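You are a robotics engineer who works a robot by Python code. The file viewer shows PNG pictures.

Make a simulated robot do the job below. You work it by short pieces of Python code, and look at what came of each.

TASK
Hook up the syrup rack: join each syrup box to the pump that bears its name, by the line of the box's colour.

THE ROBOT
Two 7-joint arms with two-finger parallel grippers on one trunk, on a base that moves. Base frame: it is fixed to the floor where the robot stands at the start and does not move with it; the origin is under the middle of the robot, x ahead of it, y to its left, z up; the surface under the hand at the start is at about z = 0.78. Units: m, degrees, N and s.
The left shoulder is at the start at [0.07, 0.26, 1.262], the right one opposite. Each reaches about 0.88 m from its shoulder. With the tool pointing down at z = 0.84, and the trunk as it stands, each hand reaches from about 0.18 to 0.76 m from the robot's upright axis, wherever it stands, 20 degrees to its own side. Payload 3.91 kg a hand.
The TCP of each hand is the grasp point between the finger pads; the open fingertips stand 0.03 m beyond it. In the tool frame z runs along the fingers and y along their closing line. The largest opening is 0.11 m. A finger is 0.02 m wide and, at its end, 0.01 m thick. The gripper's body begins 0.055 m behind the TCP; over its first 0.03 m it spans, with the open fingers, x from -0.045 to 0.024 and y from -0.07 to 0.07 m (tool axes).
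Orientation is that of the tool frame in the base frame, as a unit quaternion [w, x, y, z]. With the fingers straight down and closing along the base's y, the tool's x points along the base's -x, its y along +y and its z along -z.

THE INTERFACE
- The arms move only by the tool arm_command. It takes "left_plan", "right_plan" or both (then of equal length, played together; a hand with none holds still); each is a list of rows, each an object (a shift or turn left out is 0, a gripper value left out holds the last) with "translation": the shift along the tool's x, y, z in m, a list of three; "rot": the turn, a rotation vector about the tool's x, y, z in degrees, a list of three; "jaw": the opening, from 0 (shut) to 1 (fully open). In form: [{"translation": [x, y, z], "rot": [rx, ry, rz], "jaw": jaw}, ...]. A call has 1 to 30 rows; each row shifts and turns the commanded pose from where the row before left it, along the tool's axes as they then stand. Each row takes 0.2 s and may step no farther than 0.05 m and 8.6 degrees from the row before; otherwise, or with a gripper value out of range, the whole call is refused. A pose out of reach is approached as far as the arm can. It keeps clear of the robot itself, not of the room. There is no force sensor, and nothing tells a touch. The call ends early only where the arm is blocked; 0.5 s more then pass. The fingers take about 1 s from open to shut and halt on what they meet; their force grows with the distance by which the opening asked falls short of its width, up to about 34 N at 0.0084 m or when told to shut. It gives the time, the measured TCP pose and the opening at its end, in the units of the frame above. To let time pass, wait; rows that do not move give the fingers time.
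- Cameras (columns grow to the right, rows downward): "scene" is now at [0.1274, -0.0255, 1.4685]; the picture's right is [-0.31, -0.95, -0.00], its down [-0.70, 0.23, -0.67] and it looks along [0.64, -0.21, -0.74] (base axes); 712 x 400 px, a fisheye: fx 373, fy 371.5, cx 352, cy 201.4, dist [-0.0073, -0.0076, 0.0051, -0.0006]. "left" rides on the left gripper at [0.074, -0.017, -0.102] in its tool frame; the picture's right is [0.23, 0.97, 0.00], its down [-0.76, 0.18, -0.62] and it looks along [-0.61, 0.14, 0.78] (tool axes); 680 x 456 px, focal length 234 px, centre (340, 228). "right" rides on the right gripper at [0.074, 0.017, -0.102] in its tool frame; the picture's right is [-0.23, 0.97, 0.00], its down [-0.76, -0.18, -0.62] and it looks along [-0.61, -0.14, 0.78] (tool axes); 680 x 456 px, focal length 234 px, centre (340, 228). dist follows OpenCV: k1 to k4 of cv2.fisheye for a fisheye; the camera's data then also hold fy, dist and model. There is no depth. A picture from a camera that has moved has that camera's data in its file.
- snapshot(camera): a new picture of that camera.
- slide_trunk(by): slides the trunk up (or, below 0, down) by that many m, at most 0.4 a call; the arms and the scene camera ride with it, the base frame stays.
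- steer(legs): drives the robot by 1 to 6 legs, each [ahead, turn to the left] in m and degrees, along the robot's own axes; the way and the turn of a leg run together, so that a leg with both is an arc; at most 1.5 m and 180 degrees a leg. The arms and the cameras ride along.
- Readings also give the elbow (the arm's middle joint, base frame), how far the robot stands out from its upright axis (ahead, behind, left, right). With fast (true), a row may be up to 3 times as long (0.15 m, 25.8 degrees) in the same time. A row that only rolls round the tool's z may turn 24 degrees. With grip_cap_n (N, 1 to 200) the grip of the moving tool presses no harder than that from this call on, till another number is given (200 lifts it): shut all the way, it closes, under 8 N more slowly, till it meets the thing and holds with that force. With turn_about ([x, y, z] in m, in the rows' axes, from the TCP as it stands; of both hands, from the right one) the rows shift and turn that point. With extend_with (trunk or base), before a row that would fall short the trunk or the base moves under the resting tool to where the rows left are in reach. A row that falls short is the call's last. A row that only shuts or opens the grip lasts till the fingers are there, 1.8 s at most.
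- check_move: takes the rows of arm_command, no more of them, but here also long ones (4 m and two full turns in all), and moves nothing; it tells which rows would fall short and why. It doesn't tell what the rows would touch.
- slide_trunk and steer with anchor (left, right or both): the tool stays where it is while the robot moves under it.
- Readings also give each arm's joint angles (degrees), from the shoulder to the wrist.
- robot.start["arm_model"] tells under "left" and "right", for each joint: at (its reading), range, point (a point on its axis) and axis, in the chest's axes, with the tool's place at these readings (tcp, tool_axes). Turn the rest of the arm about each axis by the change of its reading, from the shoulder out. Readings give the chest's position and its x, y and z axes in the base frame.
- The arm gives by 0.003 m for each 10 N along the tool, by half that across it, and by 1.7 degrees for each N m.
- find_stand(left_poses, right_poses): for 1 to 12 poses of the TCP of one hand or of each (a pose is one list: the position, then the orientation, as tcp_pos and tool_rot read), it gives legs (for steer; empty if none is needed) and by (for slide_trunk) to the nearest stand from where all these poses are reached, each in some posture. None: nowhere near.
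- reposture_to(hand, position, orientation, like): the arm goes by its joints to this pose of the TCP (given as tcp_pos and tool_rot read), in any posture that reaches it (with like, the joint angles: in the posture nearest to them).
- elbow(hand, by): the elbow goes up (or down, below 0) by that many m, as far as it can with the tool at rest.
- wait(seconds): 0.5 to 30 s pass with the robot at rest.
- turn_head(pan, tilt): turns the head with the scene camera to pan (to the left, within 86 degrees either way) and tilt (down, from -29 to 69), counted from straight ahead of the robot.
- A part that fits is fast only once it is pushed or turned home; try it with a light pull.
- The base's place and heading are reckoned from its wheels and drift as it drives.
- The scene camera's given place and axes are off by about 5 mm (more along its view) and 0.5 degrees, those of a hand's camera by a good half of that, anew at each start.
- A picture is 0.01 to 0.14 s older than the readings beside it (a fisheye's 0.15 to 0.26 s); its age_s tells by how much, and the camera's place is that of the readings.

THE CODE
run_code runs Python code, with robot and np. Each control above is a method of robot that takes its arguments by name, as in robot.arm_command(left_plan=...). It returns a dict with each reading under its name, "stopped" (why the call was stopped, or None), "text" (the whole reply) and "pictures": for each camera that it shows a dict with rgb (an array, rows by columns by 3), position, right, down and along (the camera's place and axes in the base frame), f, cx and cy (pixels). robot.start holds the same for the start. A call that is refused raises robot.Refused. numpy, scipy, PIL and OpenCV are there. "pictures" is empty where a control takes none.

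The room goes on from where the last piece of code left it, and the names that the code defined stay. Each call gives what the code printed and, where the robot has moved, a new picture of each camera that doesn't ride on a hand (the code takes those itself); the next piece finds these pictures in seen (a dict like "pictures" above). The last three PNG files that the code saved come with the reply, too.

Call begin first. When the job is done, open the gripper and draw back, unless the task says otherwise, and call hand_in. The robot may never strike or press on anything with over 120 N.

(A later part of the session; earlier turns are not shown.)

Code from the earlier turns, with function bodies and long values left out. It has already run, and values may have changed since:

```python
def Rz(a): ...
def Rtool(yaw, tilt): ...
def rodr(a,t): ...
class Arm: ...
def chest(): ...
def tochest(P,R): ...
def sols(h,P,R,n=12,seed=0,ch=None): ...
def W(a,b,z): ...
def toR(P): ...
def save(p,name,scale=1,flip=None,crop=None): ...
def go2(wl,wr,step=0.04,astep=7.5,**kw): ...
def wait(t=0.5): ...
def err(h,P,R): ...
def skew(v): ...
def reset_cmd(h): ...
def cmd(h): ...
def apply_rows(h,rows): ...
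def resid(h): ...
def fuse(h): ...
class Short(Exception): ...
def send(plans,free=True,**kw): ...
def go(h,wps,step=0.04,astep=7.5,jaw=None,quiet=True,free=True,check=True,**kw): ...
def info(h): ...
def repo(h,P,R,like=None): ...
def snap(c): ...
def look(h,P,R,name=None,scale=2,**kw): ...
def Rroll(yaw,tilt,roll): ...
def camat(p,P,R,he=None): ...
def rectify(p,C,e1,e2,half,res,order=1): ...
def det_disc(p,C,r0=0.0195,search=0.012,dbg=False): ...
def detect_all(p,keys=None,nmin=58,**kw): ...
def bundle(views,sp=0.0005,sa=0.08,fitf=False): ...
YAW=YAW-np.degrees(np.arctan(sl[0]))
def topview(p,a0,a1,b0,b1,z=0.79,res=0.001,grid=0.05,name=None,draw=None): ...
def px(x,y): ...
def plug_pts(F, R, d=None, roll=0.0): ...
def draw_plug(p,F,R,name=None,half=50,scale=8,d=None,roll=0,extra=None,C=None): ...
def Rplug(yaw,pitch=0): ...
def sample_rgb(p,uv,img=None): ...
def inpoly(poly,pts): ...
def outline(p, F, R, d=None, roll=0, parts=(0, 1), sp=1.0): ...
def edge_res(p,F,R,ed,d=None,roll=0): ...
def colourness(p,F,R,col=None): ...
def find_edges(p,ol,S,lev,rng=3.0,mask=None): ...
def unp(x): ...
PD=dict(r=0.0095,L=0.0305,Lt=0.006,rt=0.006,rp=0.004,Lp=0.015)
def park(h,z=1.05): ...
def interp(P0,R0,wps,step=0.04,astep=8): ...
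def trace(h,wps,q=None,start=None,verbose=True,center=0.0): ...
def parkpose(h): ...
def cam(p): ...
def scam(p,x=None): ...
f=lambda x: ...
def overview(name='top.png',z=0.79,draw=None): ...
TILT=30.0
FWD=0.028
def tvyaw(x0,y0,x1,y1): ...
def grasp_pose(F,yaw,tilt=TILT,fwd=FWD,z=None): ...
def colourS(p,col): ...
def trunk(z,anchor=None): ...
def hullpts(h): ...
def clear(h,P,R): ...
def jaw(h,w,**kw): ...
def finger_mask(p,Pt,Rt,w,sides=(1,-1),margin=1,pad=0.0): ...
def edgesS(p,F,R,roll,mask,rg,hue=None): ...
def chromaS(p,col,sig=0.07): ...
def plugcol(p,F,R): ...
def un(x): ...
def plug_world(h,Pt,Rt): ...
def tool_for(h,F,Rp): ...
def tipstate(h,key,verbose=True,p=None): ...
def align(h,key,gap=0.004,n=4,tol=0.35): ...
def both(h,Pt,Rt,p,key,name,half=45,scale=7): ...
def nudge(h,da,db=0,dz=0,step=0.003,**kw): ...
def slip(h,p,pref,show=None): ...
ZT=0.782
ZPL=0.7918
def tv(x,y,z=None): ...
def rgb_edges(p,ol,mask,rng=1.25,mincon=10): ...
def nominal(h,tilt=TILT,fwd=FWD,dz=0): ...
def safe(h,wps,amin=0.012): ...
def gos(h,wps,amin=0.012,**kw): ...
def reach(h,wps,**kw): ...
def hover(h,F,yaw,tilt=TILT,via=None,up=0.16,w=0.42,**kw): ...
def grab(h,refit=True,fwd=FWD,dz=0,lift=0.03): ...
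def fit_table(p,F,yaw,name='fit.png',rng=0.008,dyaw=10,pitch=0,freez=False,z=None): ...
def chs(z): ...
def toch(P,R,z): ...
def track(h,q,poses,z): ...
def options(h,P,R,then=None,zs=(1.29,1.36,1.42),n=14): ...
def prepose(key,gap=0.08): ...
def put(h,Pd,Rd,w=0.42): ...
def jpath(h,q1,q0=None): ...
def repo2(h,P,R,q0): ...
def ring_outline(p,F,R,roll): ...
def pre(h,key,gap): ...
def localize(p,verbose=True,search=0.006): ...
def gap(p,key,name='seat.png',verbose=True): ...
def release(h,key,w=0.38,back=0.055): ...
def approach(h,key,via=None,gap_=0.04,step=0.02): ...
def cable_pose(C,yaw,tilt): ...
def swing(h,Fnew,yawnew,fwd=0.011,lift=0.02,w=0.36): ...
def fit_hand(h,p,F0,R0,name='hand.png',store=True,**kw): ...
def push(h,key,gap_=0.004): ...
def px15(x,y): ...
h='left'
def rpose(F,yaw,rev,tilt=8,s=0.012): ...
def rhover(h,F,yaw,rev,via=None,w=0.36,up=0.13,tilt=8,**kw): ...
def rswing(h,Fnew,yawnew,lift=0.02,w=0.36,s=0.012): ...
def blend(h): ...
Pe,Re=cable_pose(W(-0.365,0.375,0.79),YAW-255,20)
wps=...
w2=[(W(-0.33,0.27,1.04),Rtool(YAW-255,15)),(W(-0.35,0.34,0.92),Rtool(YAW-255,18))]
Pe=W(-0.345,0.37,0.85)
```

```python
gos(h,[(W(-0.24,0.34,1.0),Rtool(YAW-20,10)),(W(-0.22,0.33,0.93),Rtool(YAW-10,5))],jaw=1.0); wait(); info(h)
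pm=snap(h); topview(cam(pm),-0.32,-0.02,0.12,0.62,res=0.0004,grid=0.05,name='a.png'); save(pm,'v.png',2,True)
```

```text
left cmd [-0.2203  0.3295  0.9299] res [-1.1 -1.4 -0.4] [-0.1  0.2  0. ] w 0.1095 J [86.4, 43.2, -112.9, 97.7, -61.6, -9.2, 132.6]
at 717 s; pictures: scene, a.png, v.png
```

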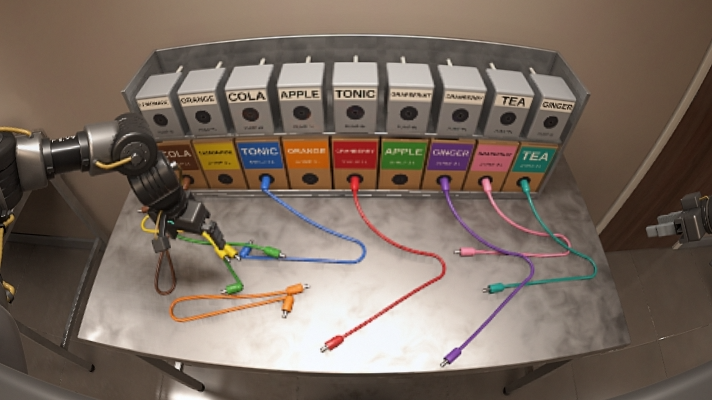

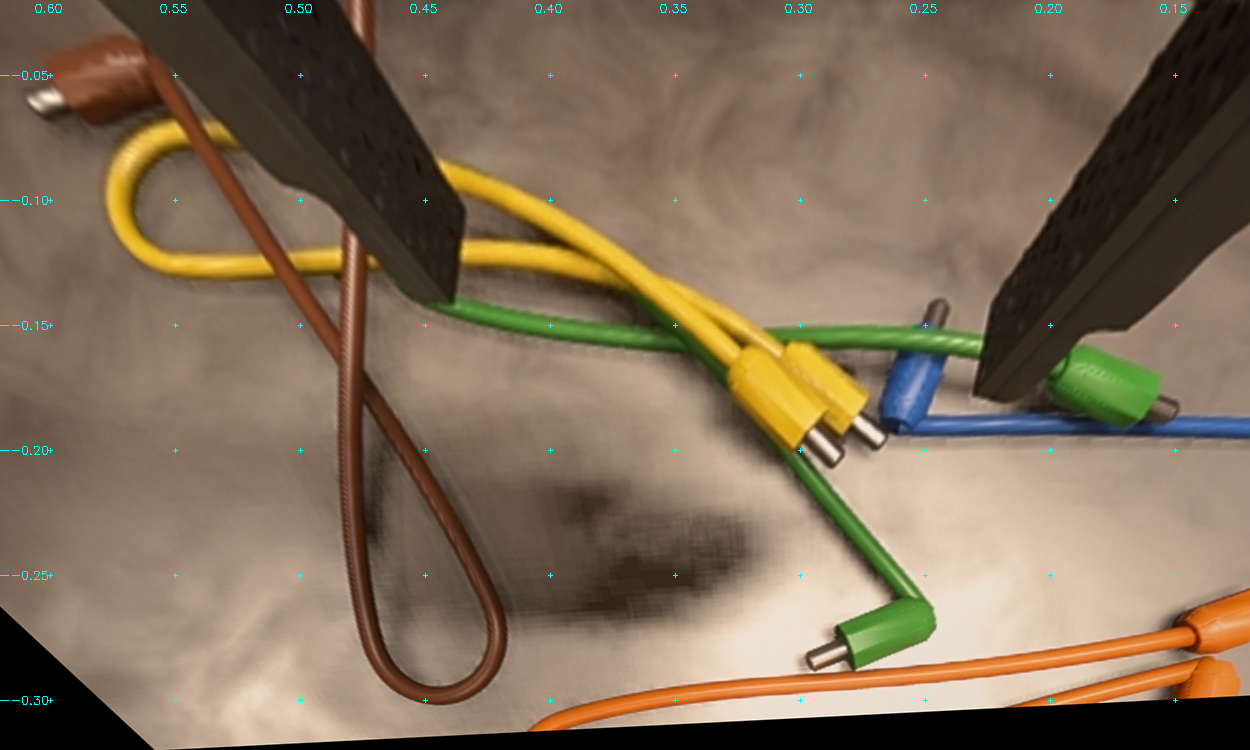

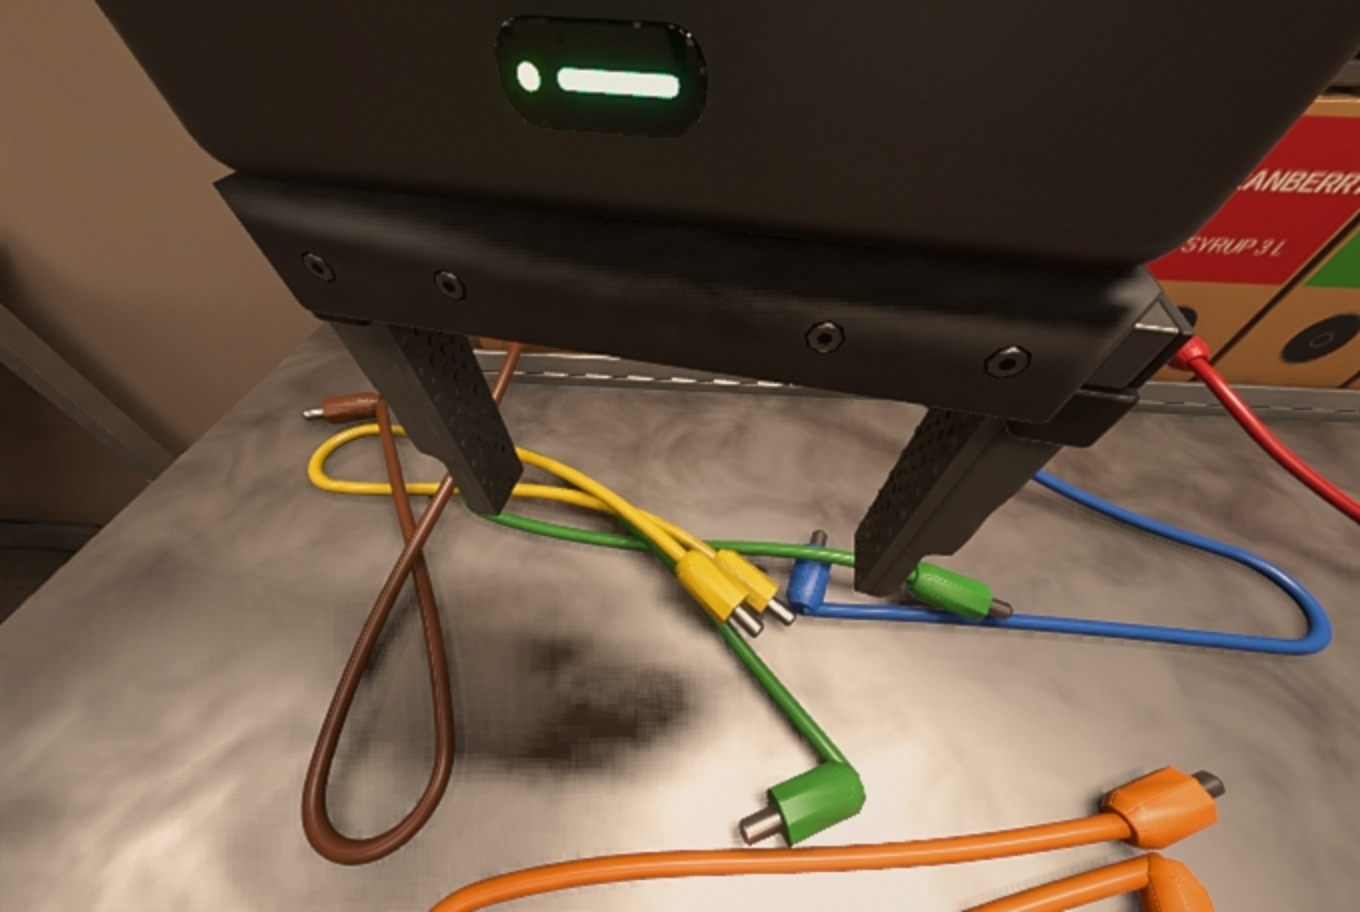

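```python
info('left'); info('right')
```

```text
left cmd [-0.2203  0.3295  0.9299] res [-1.1 -1.4 -0.4] [-0.1  0.2  0. ] w 0.1095 J [86.4, 43.2, -112.9, 97.7, -61.6, -9.2, 132.6]
right cmd [-0.3    -0.6004  1.0792] res [-0.3  0.1 -2.2] [ 0.  -0.1  0. ] w 0.0463 J [87.4, 95.2, -91.5, 102.0, -57.0, 8.1, 74.4]
at 717 s; pictures: none, as the robot has not moved
```

```python
p=snap('left'); save(p,'v.png',1.5,True)
topview(cam(p),-0.42,0.0,0.0,0.66,res=0.0006,grid=0.05,name='tl.png',z=0.795)
```

```text
at 717 s; pictures: v.png, tl.png
```

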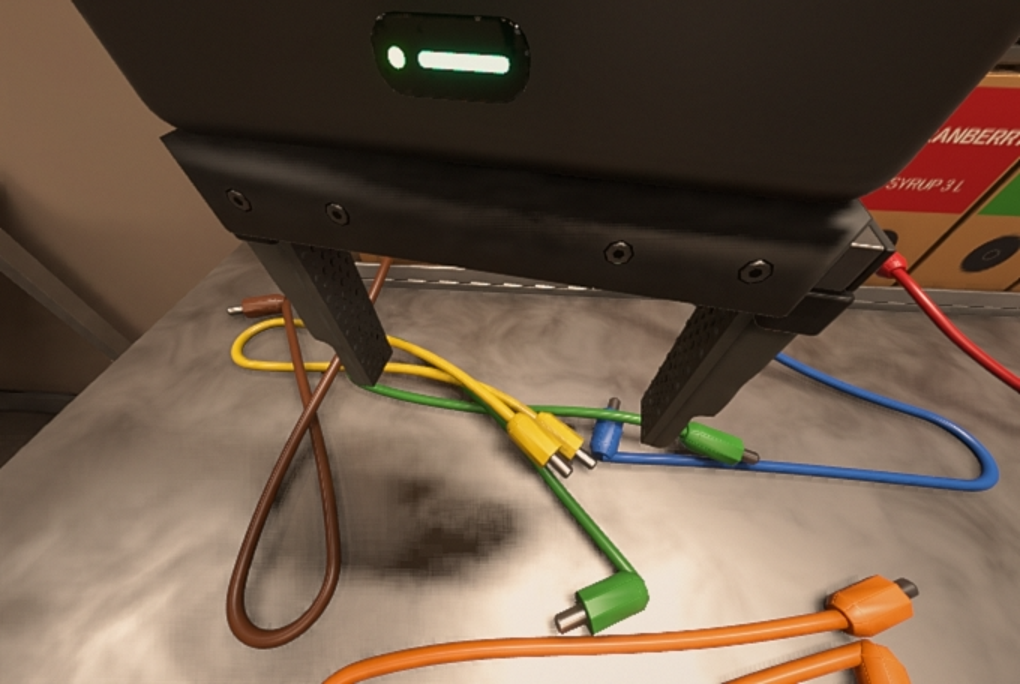

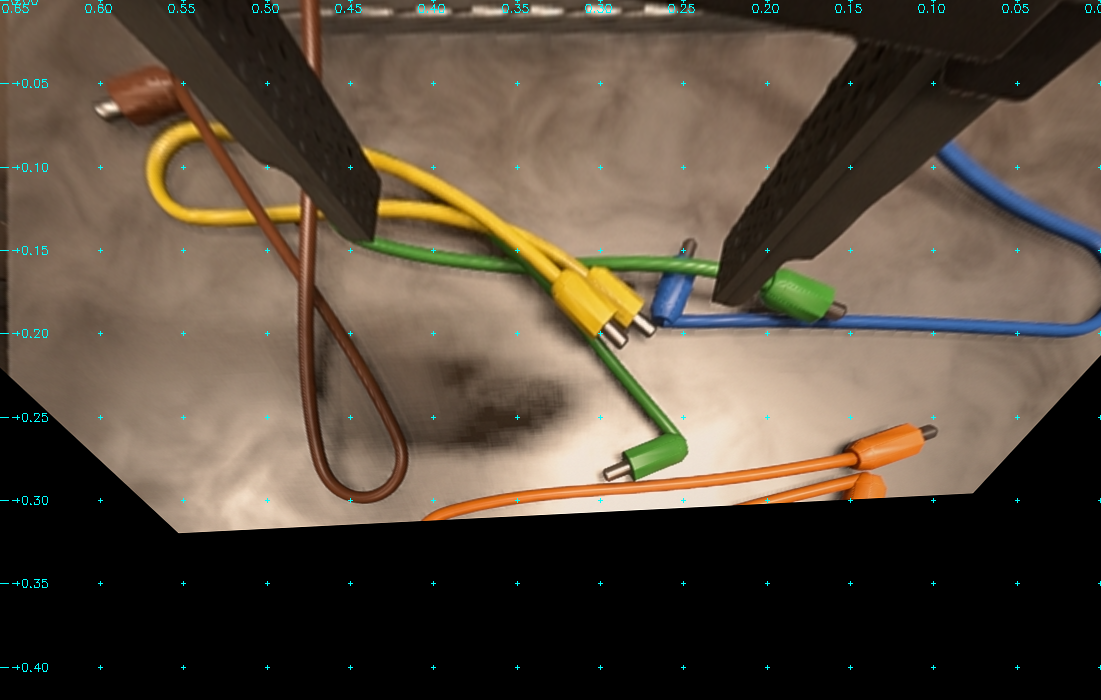

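```python
print(PD, FWD, TILT)
p=overview(); save(p,'s.png',1.8)
```

```text
{'r': 0.0097, 'L': 0.0305, 'Lt': 0.006, 'rt': 0.006, 'rp': 0.004, 'Lp': 0.015} 0.028 30.0
at 717 s; pictures: top.png, s.png
```

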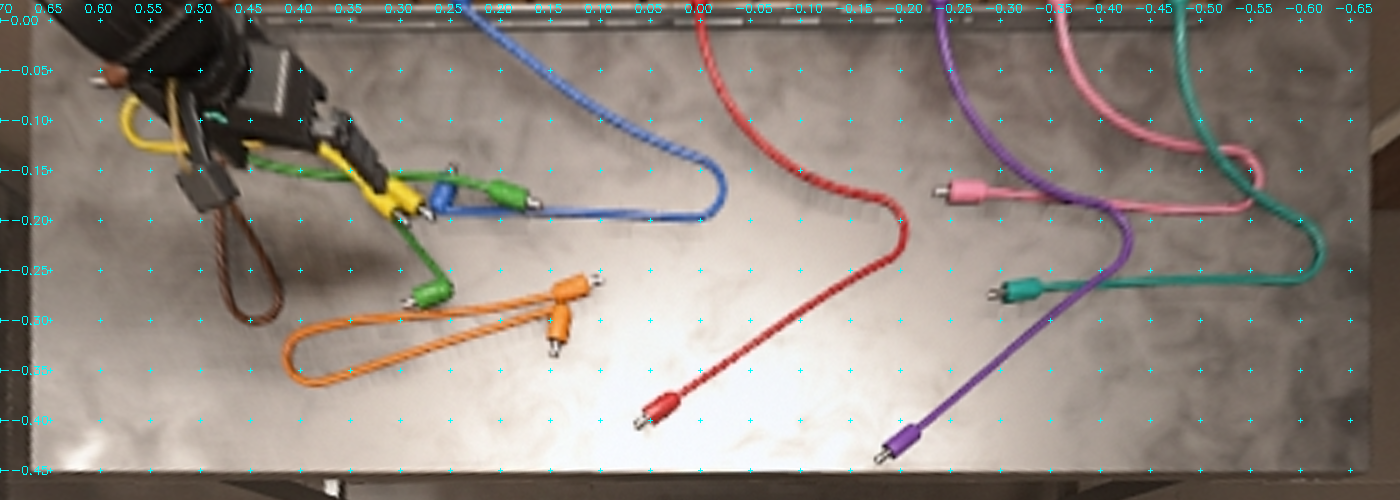

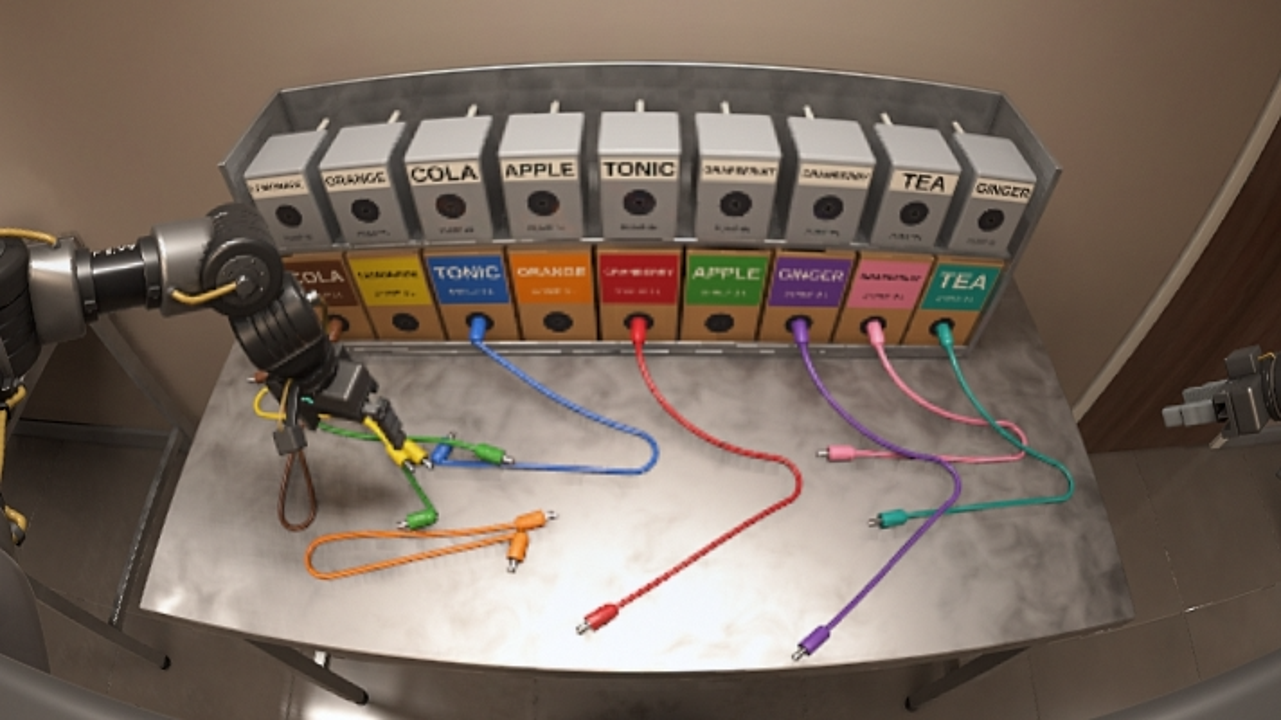

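```python
h='left'
P,R=prepose('B6',-0.02)
options(h,P,R,zs=(1.24,1.28,1.32),n=8)
F=W(-0.178,0.158,ZPL)
hover(h,F,YAW-105,via=[(W(-0.22,0.30,0.98),Rtool(YAW-30,15))],up=0.12,freez=True)
```

```text
left cmd [-0.1711  0.185   0.8597] res [-1.   0.1 -1.5] [0. 0. 0.] w 0.0462 J [77.9, 24.7, -120.4, 66.2, -36.7, 28.8, 34.4]
plug [-0.1851  0.1643  0.7926] yaw -104.0 pitch -7.1 roll -3 moved [-7.1  6.3  0.8] res 0.28 n 120
at 721 s; pictures: scene, v.png, fit.png
```

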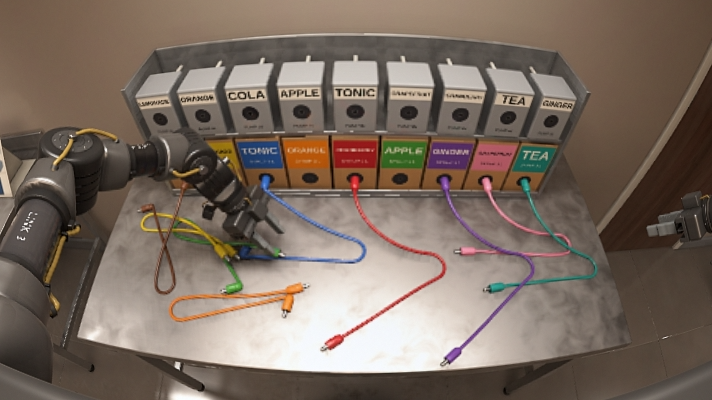

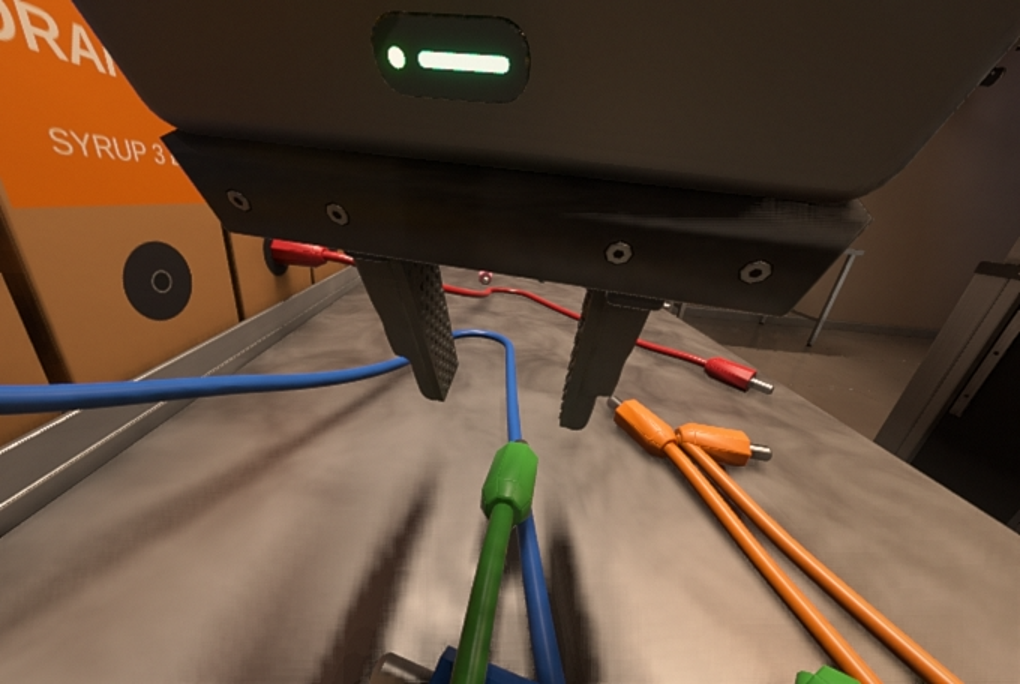

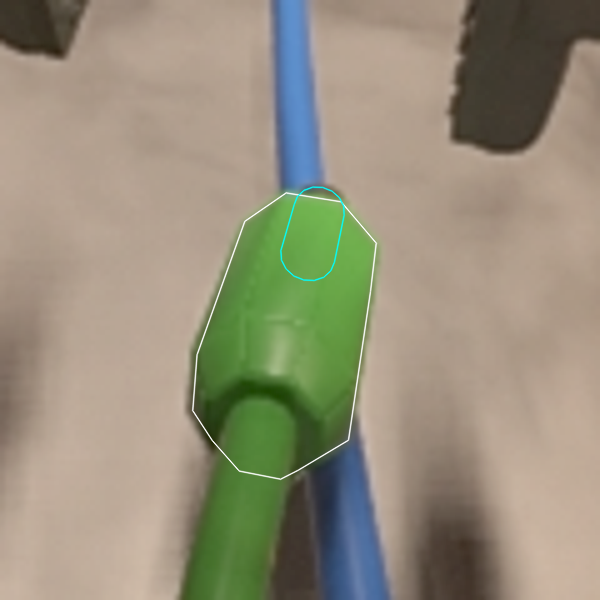

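```python
for g in (0.04,0.0,-0.011):
    P,R=prepose('B6',g); print(g,np.round(toR(P),3)); print(reach('left',[(P,R)]))
P,R=prepose('B6',-0.011)
options('left',P,R,zs=(1.16,1.20,1.24),n=8)
print('B4'); print(reach('left',[prepose('B4',-0.011)]))
```

```text
0.04 [-0.068 -0.11   0.874]
left hand would fall short: row 1 (row 1: the arm would meet the robot's body; short by 0.014 m and 5.0 degrees; the last pose is in reach with the trunk moved by -0.15 m; with extend_with the robot looks for a place from which the rows are in reach)
0.0 [-0.028 -0.11   0.874]
left hand would fall short: row 1 (row 1: the arm would meet the robot's body; short by 0.042 m and 13.0 degrees; the last pose is in reach with the trunk moved by -0.15 m; with extend_with the robot looks for a place from which the rows are in reach)
-0.011 [-0.017 -0.11   0.874]
left hand would fall short: row 1 (row 1: the arm would meet the robot's body; short by 0.049 m and 15.0 degrees; the last pose is in reach with the trunk moved by -0.2 m; with extend_with the robot looks for a place from which the rows are in reach)
B4
every row is in reach
at 721 s; pictures: scene
```

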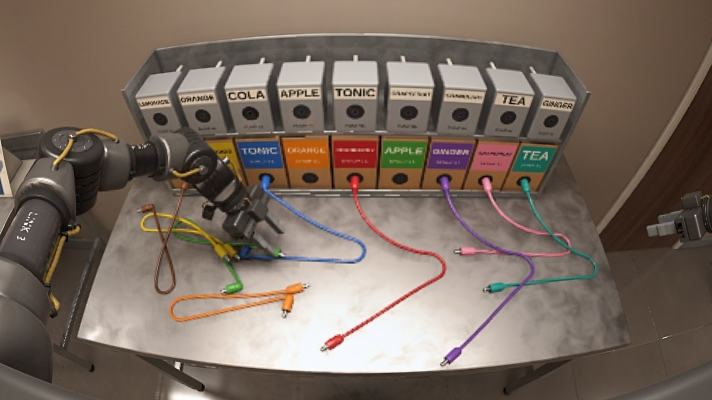

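```python
for (a,b) in [(-0.21,-0.07),(-0.23,-0.03),(-0.235,0.02),(-0.125,0.14),(-0.07,0.05)]:
    for yw in (-15,0):
        P,R=grasp_pose(W(a,b,ZPL),YAW+yw)
        print(a,b,yw,'L',reach('left',[(P+[0,0,0.08],R),(P,R)])[:110],'| R',reach('right',[(P+[0,0,0.12],R),(P,R)])[:110])
```

```text
-0.21 -0.07 -15 L every row is in reach | R right hand would fall short: row 1, 2 (row 1: joint 5, 7 at its end (1 is at the shoulder); short by 0.22 m an
-0.21 -0.07 0 L every row is in reach | R right hand would fall short: row 1, 2 (row 1: joint 5, 7 at its end (1 is at the shoulder); short by 0.138 m a
-0.23 -0.03 -15 L every row is in reach | R right hand would fall short: row 1, 2 (row 1: joint 7 at its end (1 is at the shoulder); short by 0.265 m and 
-0.23 -0.03 0 L every row is in reach | R right hand would fall short: row 1, 2 (row 1: joint 5, 7 at its end (1 is at the shoulder); short by 0.198 m a
-0.235 0.02 -15 L every row is in reach | R right hand would fall short: row 1, 2 (row 1: joint 7 at its end (1 is at the shoulder); short by 0.309 m and 
-0.235 0.02 0 L left hand would fall short: row 1 (row 1: joint 5, 7 at its end (1 is at the shoulder); short by 0.011 m and 6 | R right hand would fall short: row 1, 2 (row 1: joint 7 at its end (1 is at the shoulder); short by 0.255 m and 
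-0.125 0.14 -15 L every row is in reach | R right hand would fall short: row 1, 2 (row 1: joint 5, 7 at its end (1 is at the shoulder); short by 0.364 m a
-0.125 0.14 0 L every row is in reach | R right hand would fall short: row 2 (row 2: the arm would meet the robot's body; short by 0.07 m and 0.0 degree
-0.07 0.05 -15 L every row is in reach | R right hand would fall short: row 2 (row 2: the arm would meet the robot's body; short by 0.016 m and 0.0 degre
-0.07 0.05 0 L every row is in reach | R every row is in reach
at 721 s; pictures: scene
```

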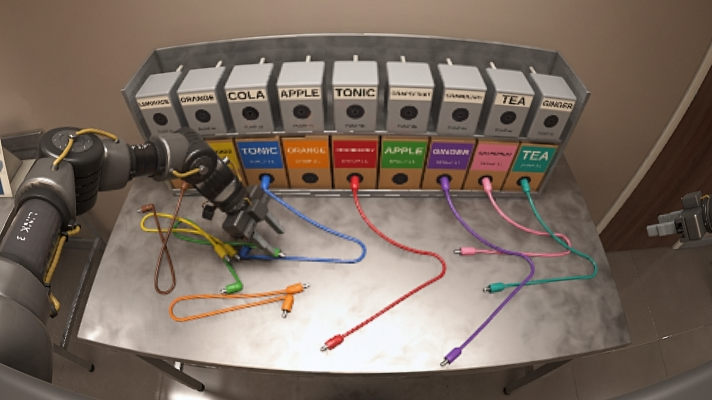

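```python
for (a,b,yw) in [(-0.21,-0.07,0),(-0.21,-0.07,15),(-0.21,-0.07,30)]:
    P,R=grasp_pose(W(a,b,ZPL),YAW+yw)
    print(a,b,yw); options('right',P,R,then=[(P+[0,0,0.09],R),prepose('B6',0.06),prepose('B6',-0.01)],zs=(1.32,),n=10)
    print(reach('right',[(W(-0.25,-0.35,1.0),Rtool(YAW+40,20)),(P+[0,0,0.14],Rtool(YAW+40,20)),(P+[0,0,0.05],R),(P,R)])[:200])
```

```text
-0.21 -0.07 0
1.32 [ 27.  15. -60.  94. -27. -79.  87.] m 36 path ok margin 20 end [ 46.   4. -39.  54. -28. -62.  62.]
1.32 [ 14.   4. -53.  92.  48. -75.   6.] m 27 path ok margin 18 end [ 39.  -5. -23.  57.   3. -67.  21.]
1.32 [  80.   -4. -139.   93.  -46.  -42. -172.] m 0 path FAIL
every row is in reach
-0.21 -0.07 15
1.32 [ 27.  19. -56.  96. -35. -69.  80.] m 42 path ok margin 21 end [ 47.   4. -40.  54. -29. -61.  64.]
1.32 [ 15.  13. -43.  97. -15. -73.  47.] m 36 path ok margin 24 end [ 44.   2. -35.  55. -22. -64.  54.]
1.32 [  8.   4. -36.  97.  12. -73.  10.] m 27 path ok margin 20 end [ 39.  -3. -25.  57.  -2. -67.  28.]
every row is in reach
-0.21 -0.07 30
1.32 [ 39.  25. -72.  96. -41. -53.  87.] m 43 path ok margin 17 end [ 55.   7. -57.  50. -41. -51.  88.]
1.32 [ 23.  19. -46.  95. -43. -61.  64.] m 41 path ok margin 12 end [ 54.   7. -56.  50. -41. -52.  87.]
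1.32 [ 16.  13. -34.  96. -41. -65.  50.] m 36 path ok margin 7 end [ 45.   3. -37.  55. -25. -63.  58.]
1.32 [  8.   4. -22.  96. -31. -70.  26.] m 27 path ok margin 8 end [ 44.   2. -35.  55. -22. -64.  54.]
every row is in reach
at 721 s; pictures: scene
```

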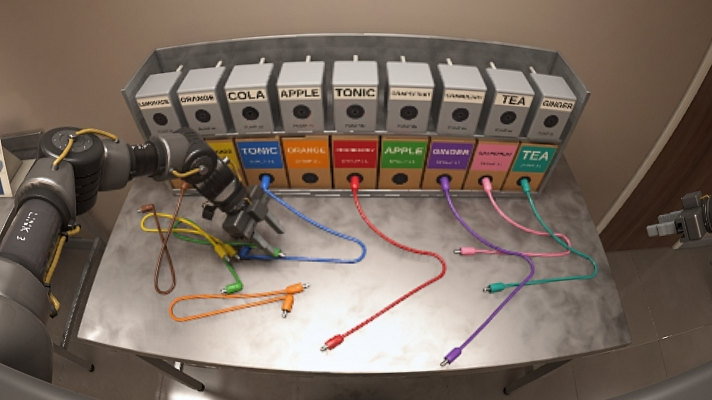

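```python
h='left'
p=grab(h,refit=False,dz=0.0035,lift=0.04); save(p,'v.png',1.5,True)
```

```text
left cmd [-0.1782  0.1916  0.8181] res [ 0.7  0.6 -1.9] [-0.1  0.2 -0.1] w 0.0462 J [72.9, 23.3, -120.7, 60.3, -34.4, 29.5, 32.3]
width 0.0184
inhand init [  3. -12.] final [-0.7  1.3  4.5  1.2 -8.9  3.9] tip [-0.8  1.6  2.2] n 69 31 res 0.65
at 726 s; pictures: scene, hand.png, v.png
```

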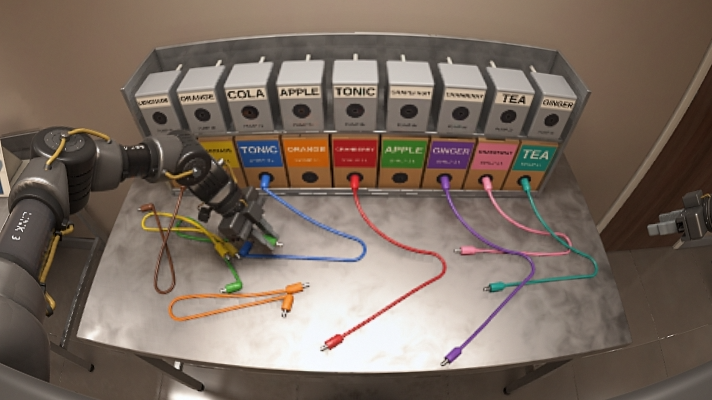

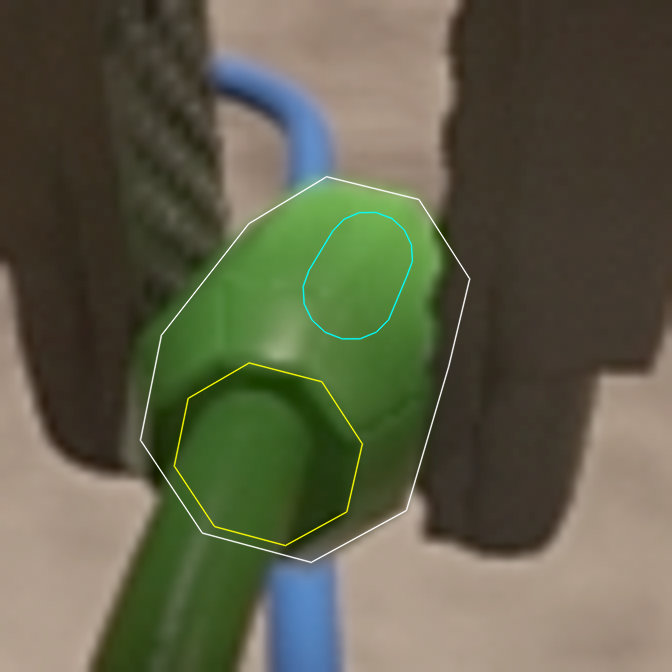

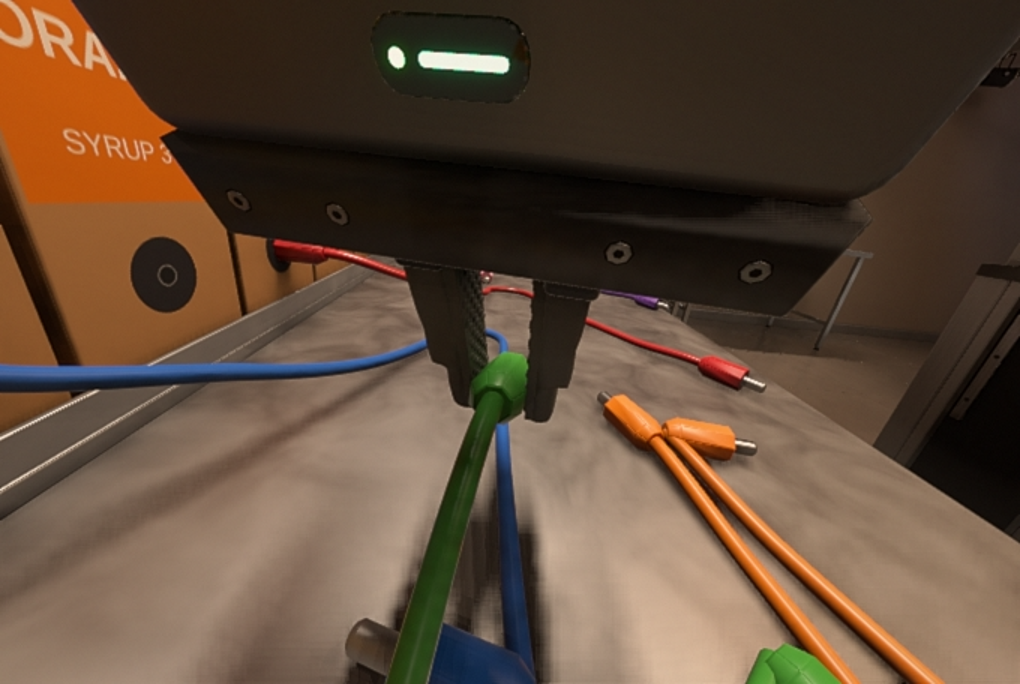

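```python
P,R=cmd(h)
gos(h,[(W(-0.17,0.07,0.87),Rtool(YAW-90,30))],step=0.012); wait()
p=overview(); save(snap(h),'v.png',1.5,True)
```

```text
at 729 s; pictures: scene, top.png, v.png
```

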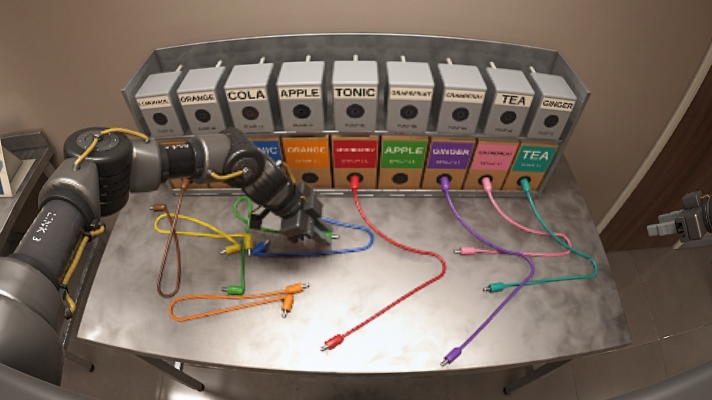

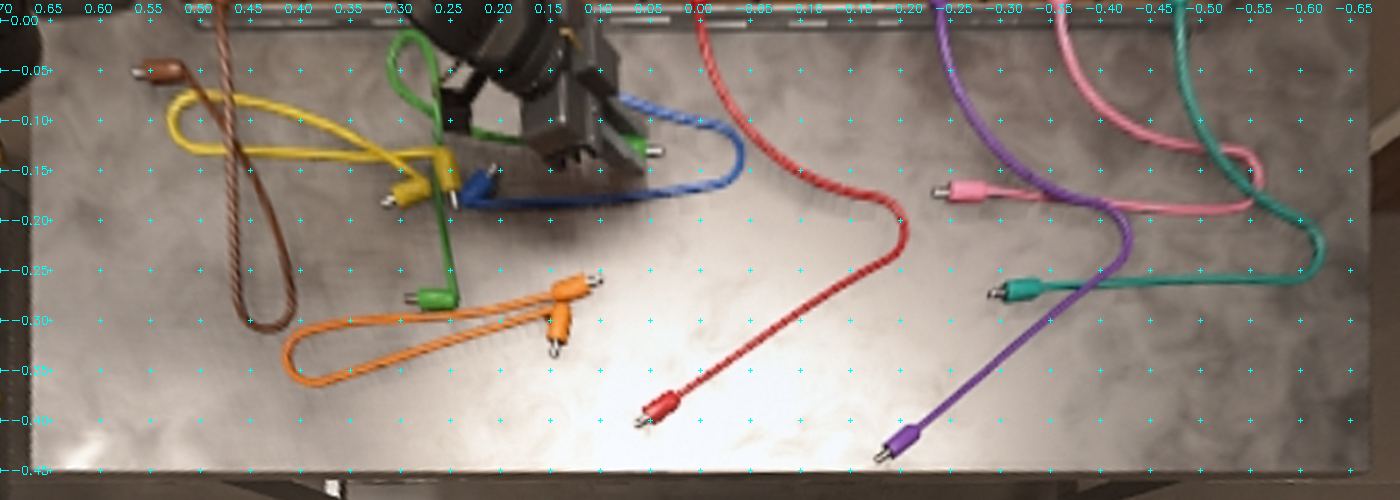

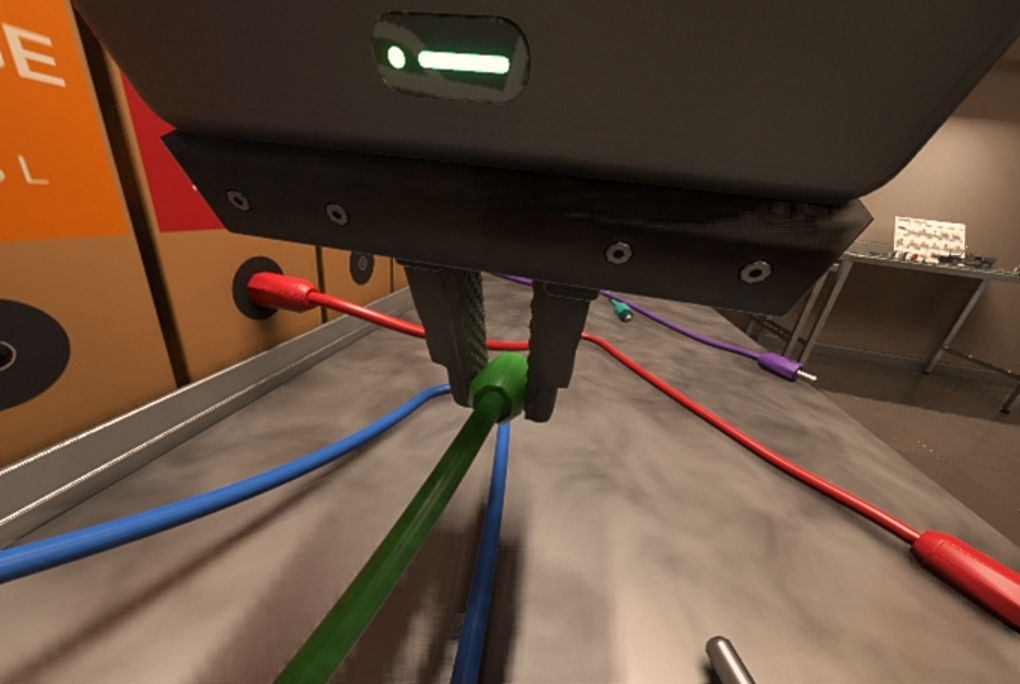

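```python
topview(p,-0.33,0.02,0.05,0.60,res=0.0005,grid=0.05,name='tl.png',z=0.795)
```

```text
at 729 s; pictures: tl.png
```

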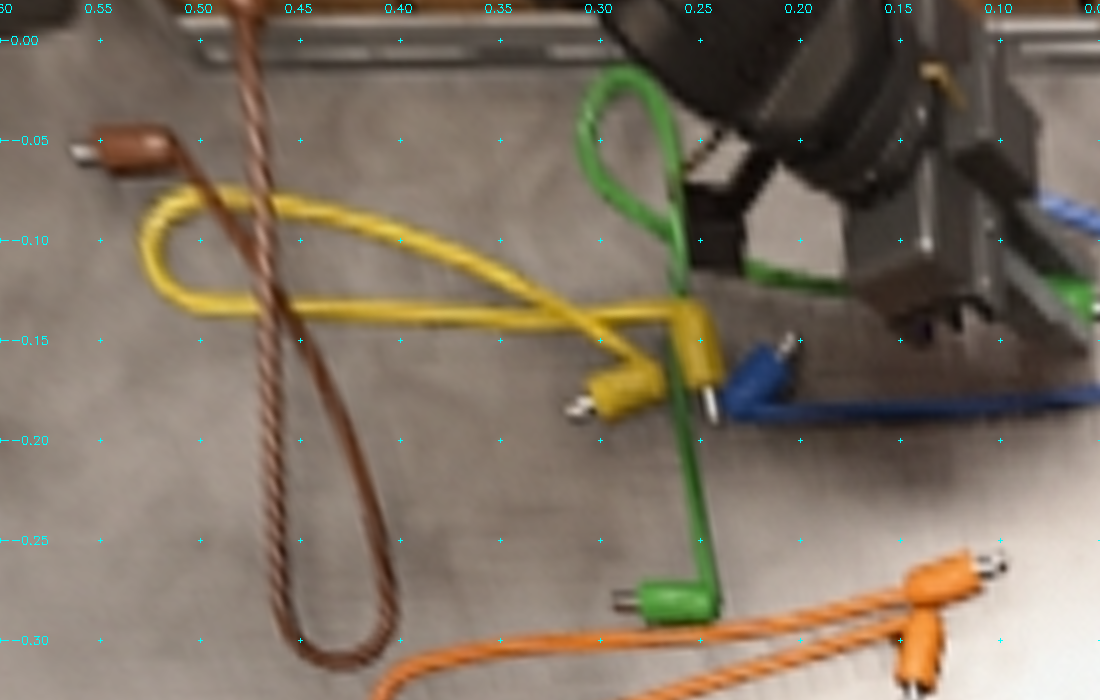

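```python
gos(h,[(W(-0.20,-0.05,0.90),Rtool(YAW-75,30))],step=0.012); wait()
p=overview(); info(h)
```

```text
left cmd [-0.2005 -0.0503  0.8998] res [-1.5 -1.2 -0.9] [-0.  -0.1 -0.2] w 0.0183 J [74.1, 8.6, -105.4, 81.0, -39.5, -9.4, 80.3]
at 732 s; pictures: scene, top.png
```

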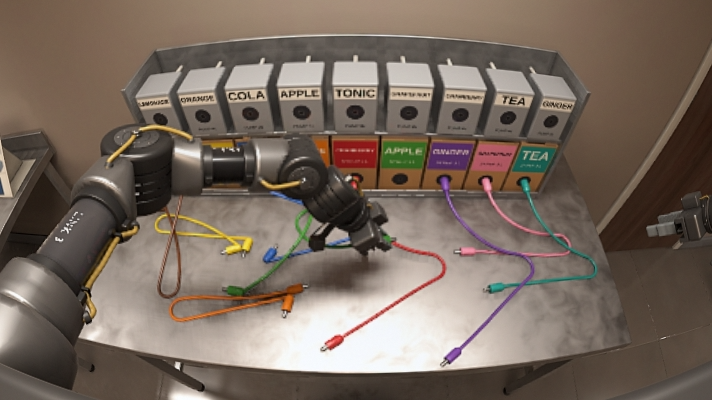

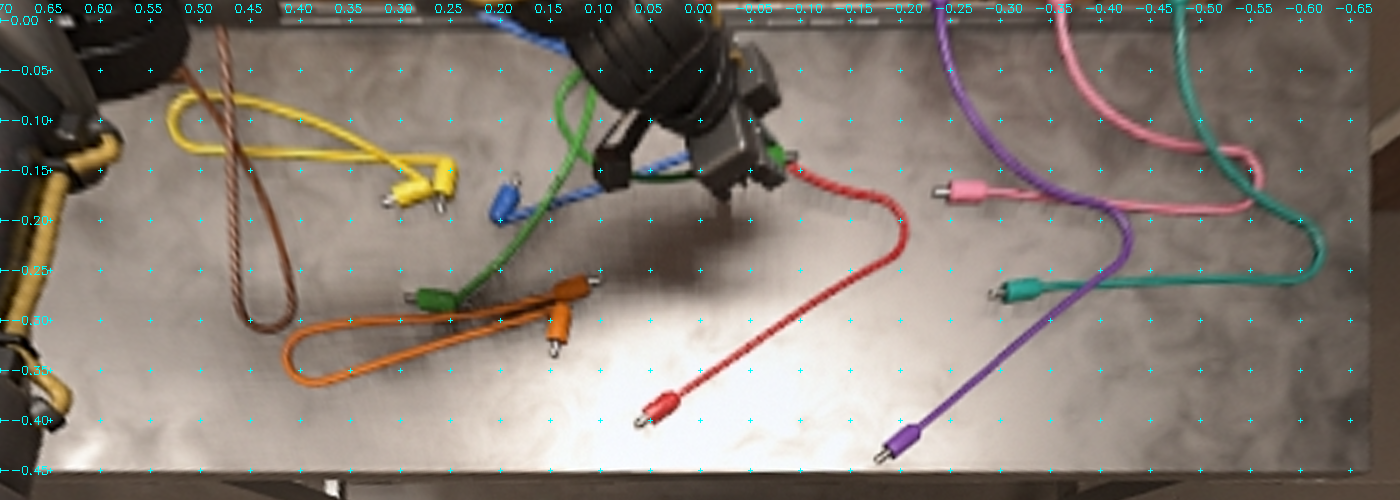

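```python
gos(h,[(W(-0.22,0.03,1.05),Rtool(YAW-70,35)),(W(-0.22,0.08,1.17),Rtool(YAW-70,45))],step=0.02); wait(1)
p=scam(snap('scene')); save(p,'s.png',1.8); info(h)
```

```text
left cmd [-0.2198  0.0801  1.1699] res [ 0.7  0.2 -1. ] [ 0.  -0.1 -0.1] w 0.0183 J [95.3, 40.2, -90.4, 118.4, -46.2, -1.6, 98.7]
at 737 s; pictures: scene, s.png
```

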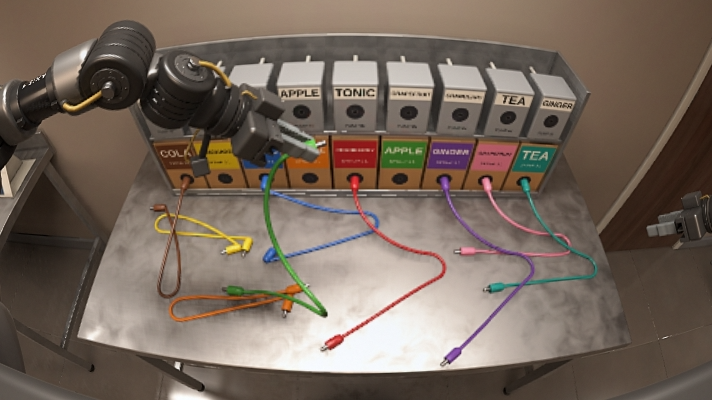

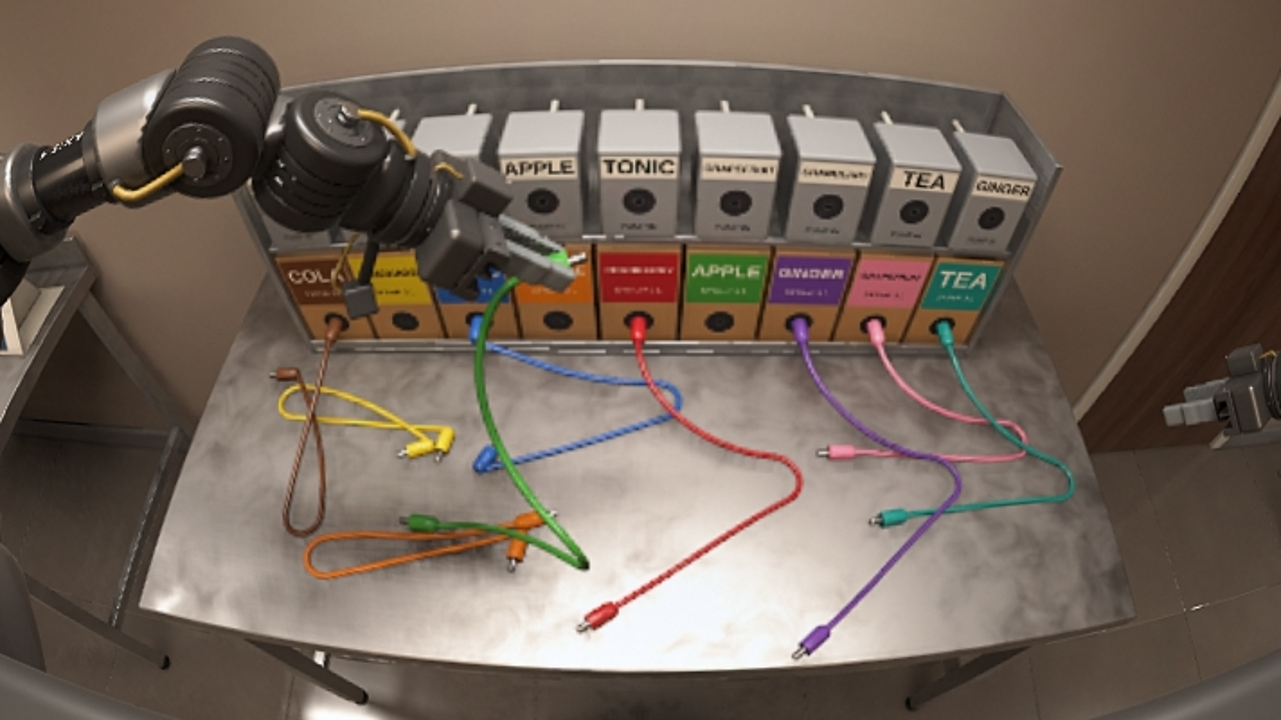

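```python
wps=[(W(-0.22,-0.18,1.19),Rtool(YAW-60,45))]
print(reach(h,wps))
gos(h,wps,step=0.02); wait(1)
p=scam(snap('scene')); save(p,'s.png',1.8); info(h)
```

```text
every row is in reach
left cmd [-0.2201 -0.1802  1.1897] res [-0.4 -0.3 -0.8] [ 0.2 -0.1 -0. ] w 0.0183 J [99.3, -1.7, -89.5, 96.2, -53.0, -18.0, 124.2]
at 742 s; pictures: scene, s.png
```

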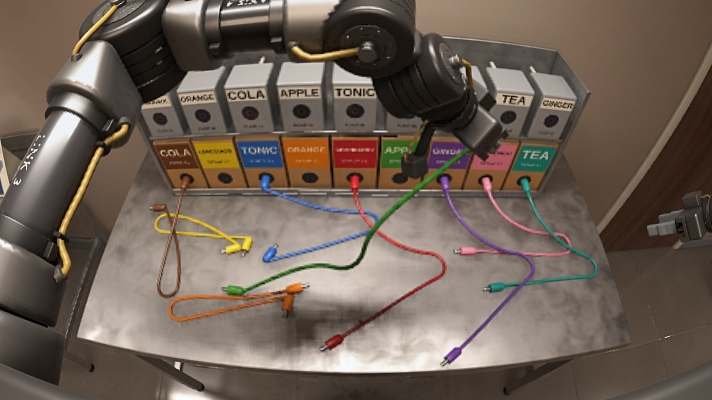

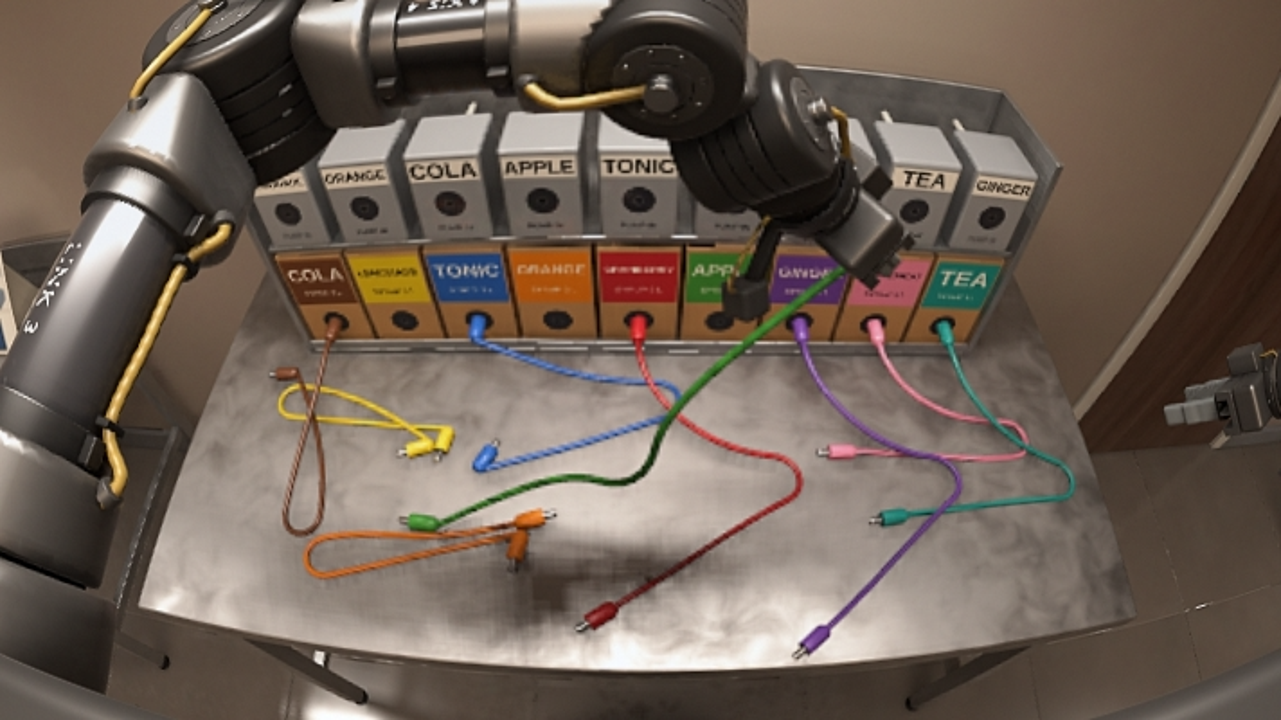

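```python
wps=[(W(-0.15,-0.19,1.28),Rtool(YAW-60,55)),(W(-0.15,-0.19,1.33),Rtool(YAW-60,60))]
print(reach(h,wps))
gos(h,wps,step=0.012); wait(1)
p=scam(snap('scene')); save(p,'s.png',1.8); info(h)
```

```text
every row is in reach
left cmd [-0.15   -0.1899  1.33  ] res [1.8 0.7 1.7] [-0.  -0.2  0. ] w 0.0183 J [104.8, 1.7, -82.4, 85.1, -44.6, -11.6, 113.7]
at 747 s; pictures: scene, s.png
```

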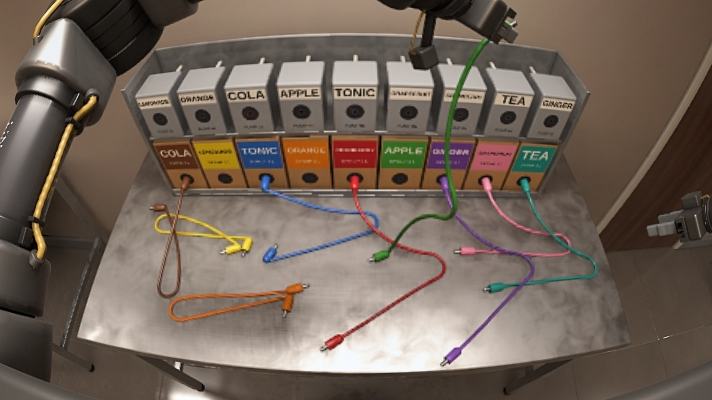

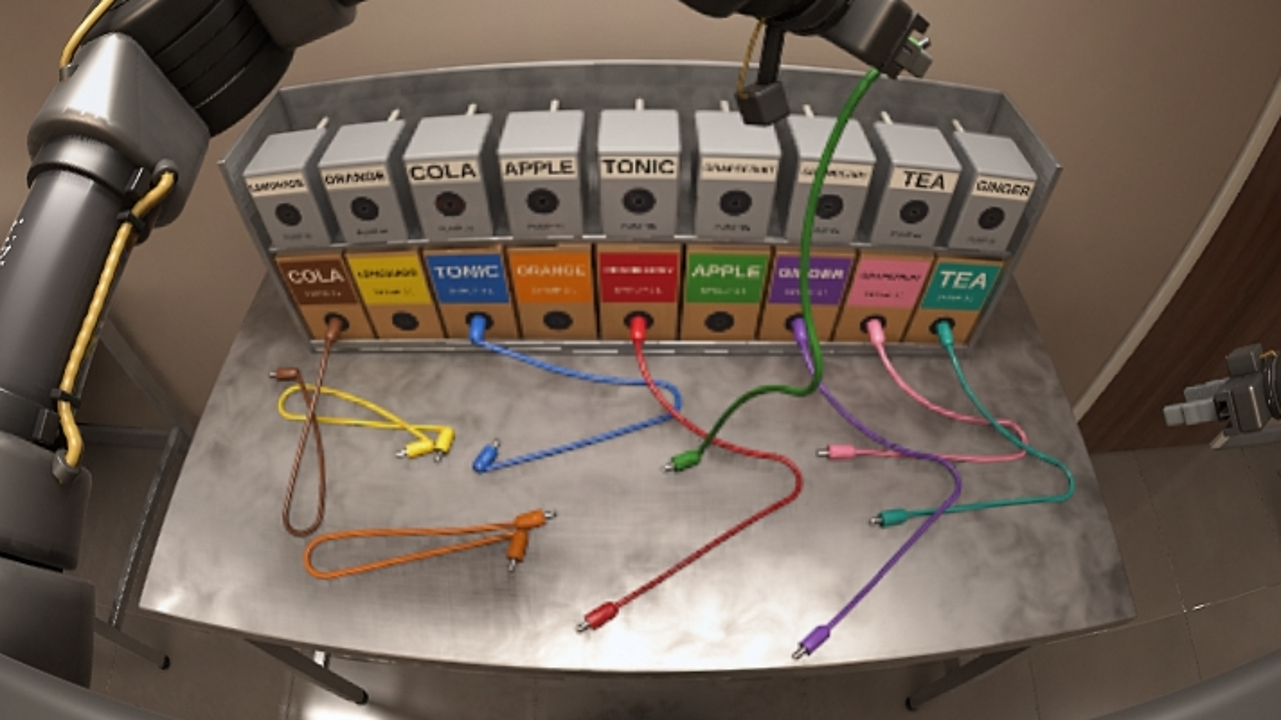

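```python
Pd,Rd=tool_for(h,W(-0.245,0.0,ZPL),Rz(YAW-12))
low=min((Pd+Rd@np.array([x,0,0.03]))[2] for x in(-0.01,0.01))-ZT; print('finger above table',low, np.degrees(np.arccos(-Rd[2,2])))
wps=[(W(-0.20,-0.13,1.15),Rtool(YAW-45,45)),(W(-0.26,-0.03,0.98),Rtool(YAW-25,38)),(Pd+[0,0,0.07],Rd)]
print(reach(h,wps+[(Pd,Rd)]))
gos(h,wps,step=0.02); wait(1)
p=overview(); info(h)
```

```text
finger above table -0.0017131984749568785 37.43179364960046
every row is in reach
left cmd [-0.2743  0.006   0.8803] res [-0.6 -2.3  0.5] [-0.  -0.   0.1] w 0.0183 J [66.0, 5.1, -107.0, 102.9, -68.6, -64.7, 168.0]
at 754 s; pictures: scene, top.png
```

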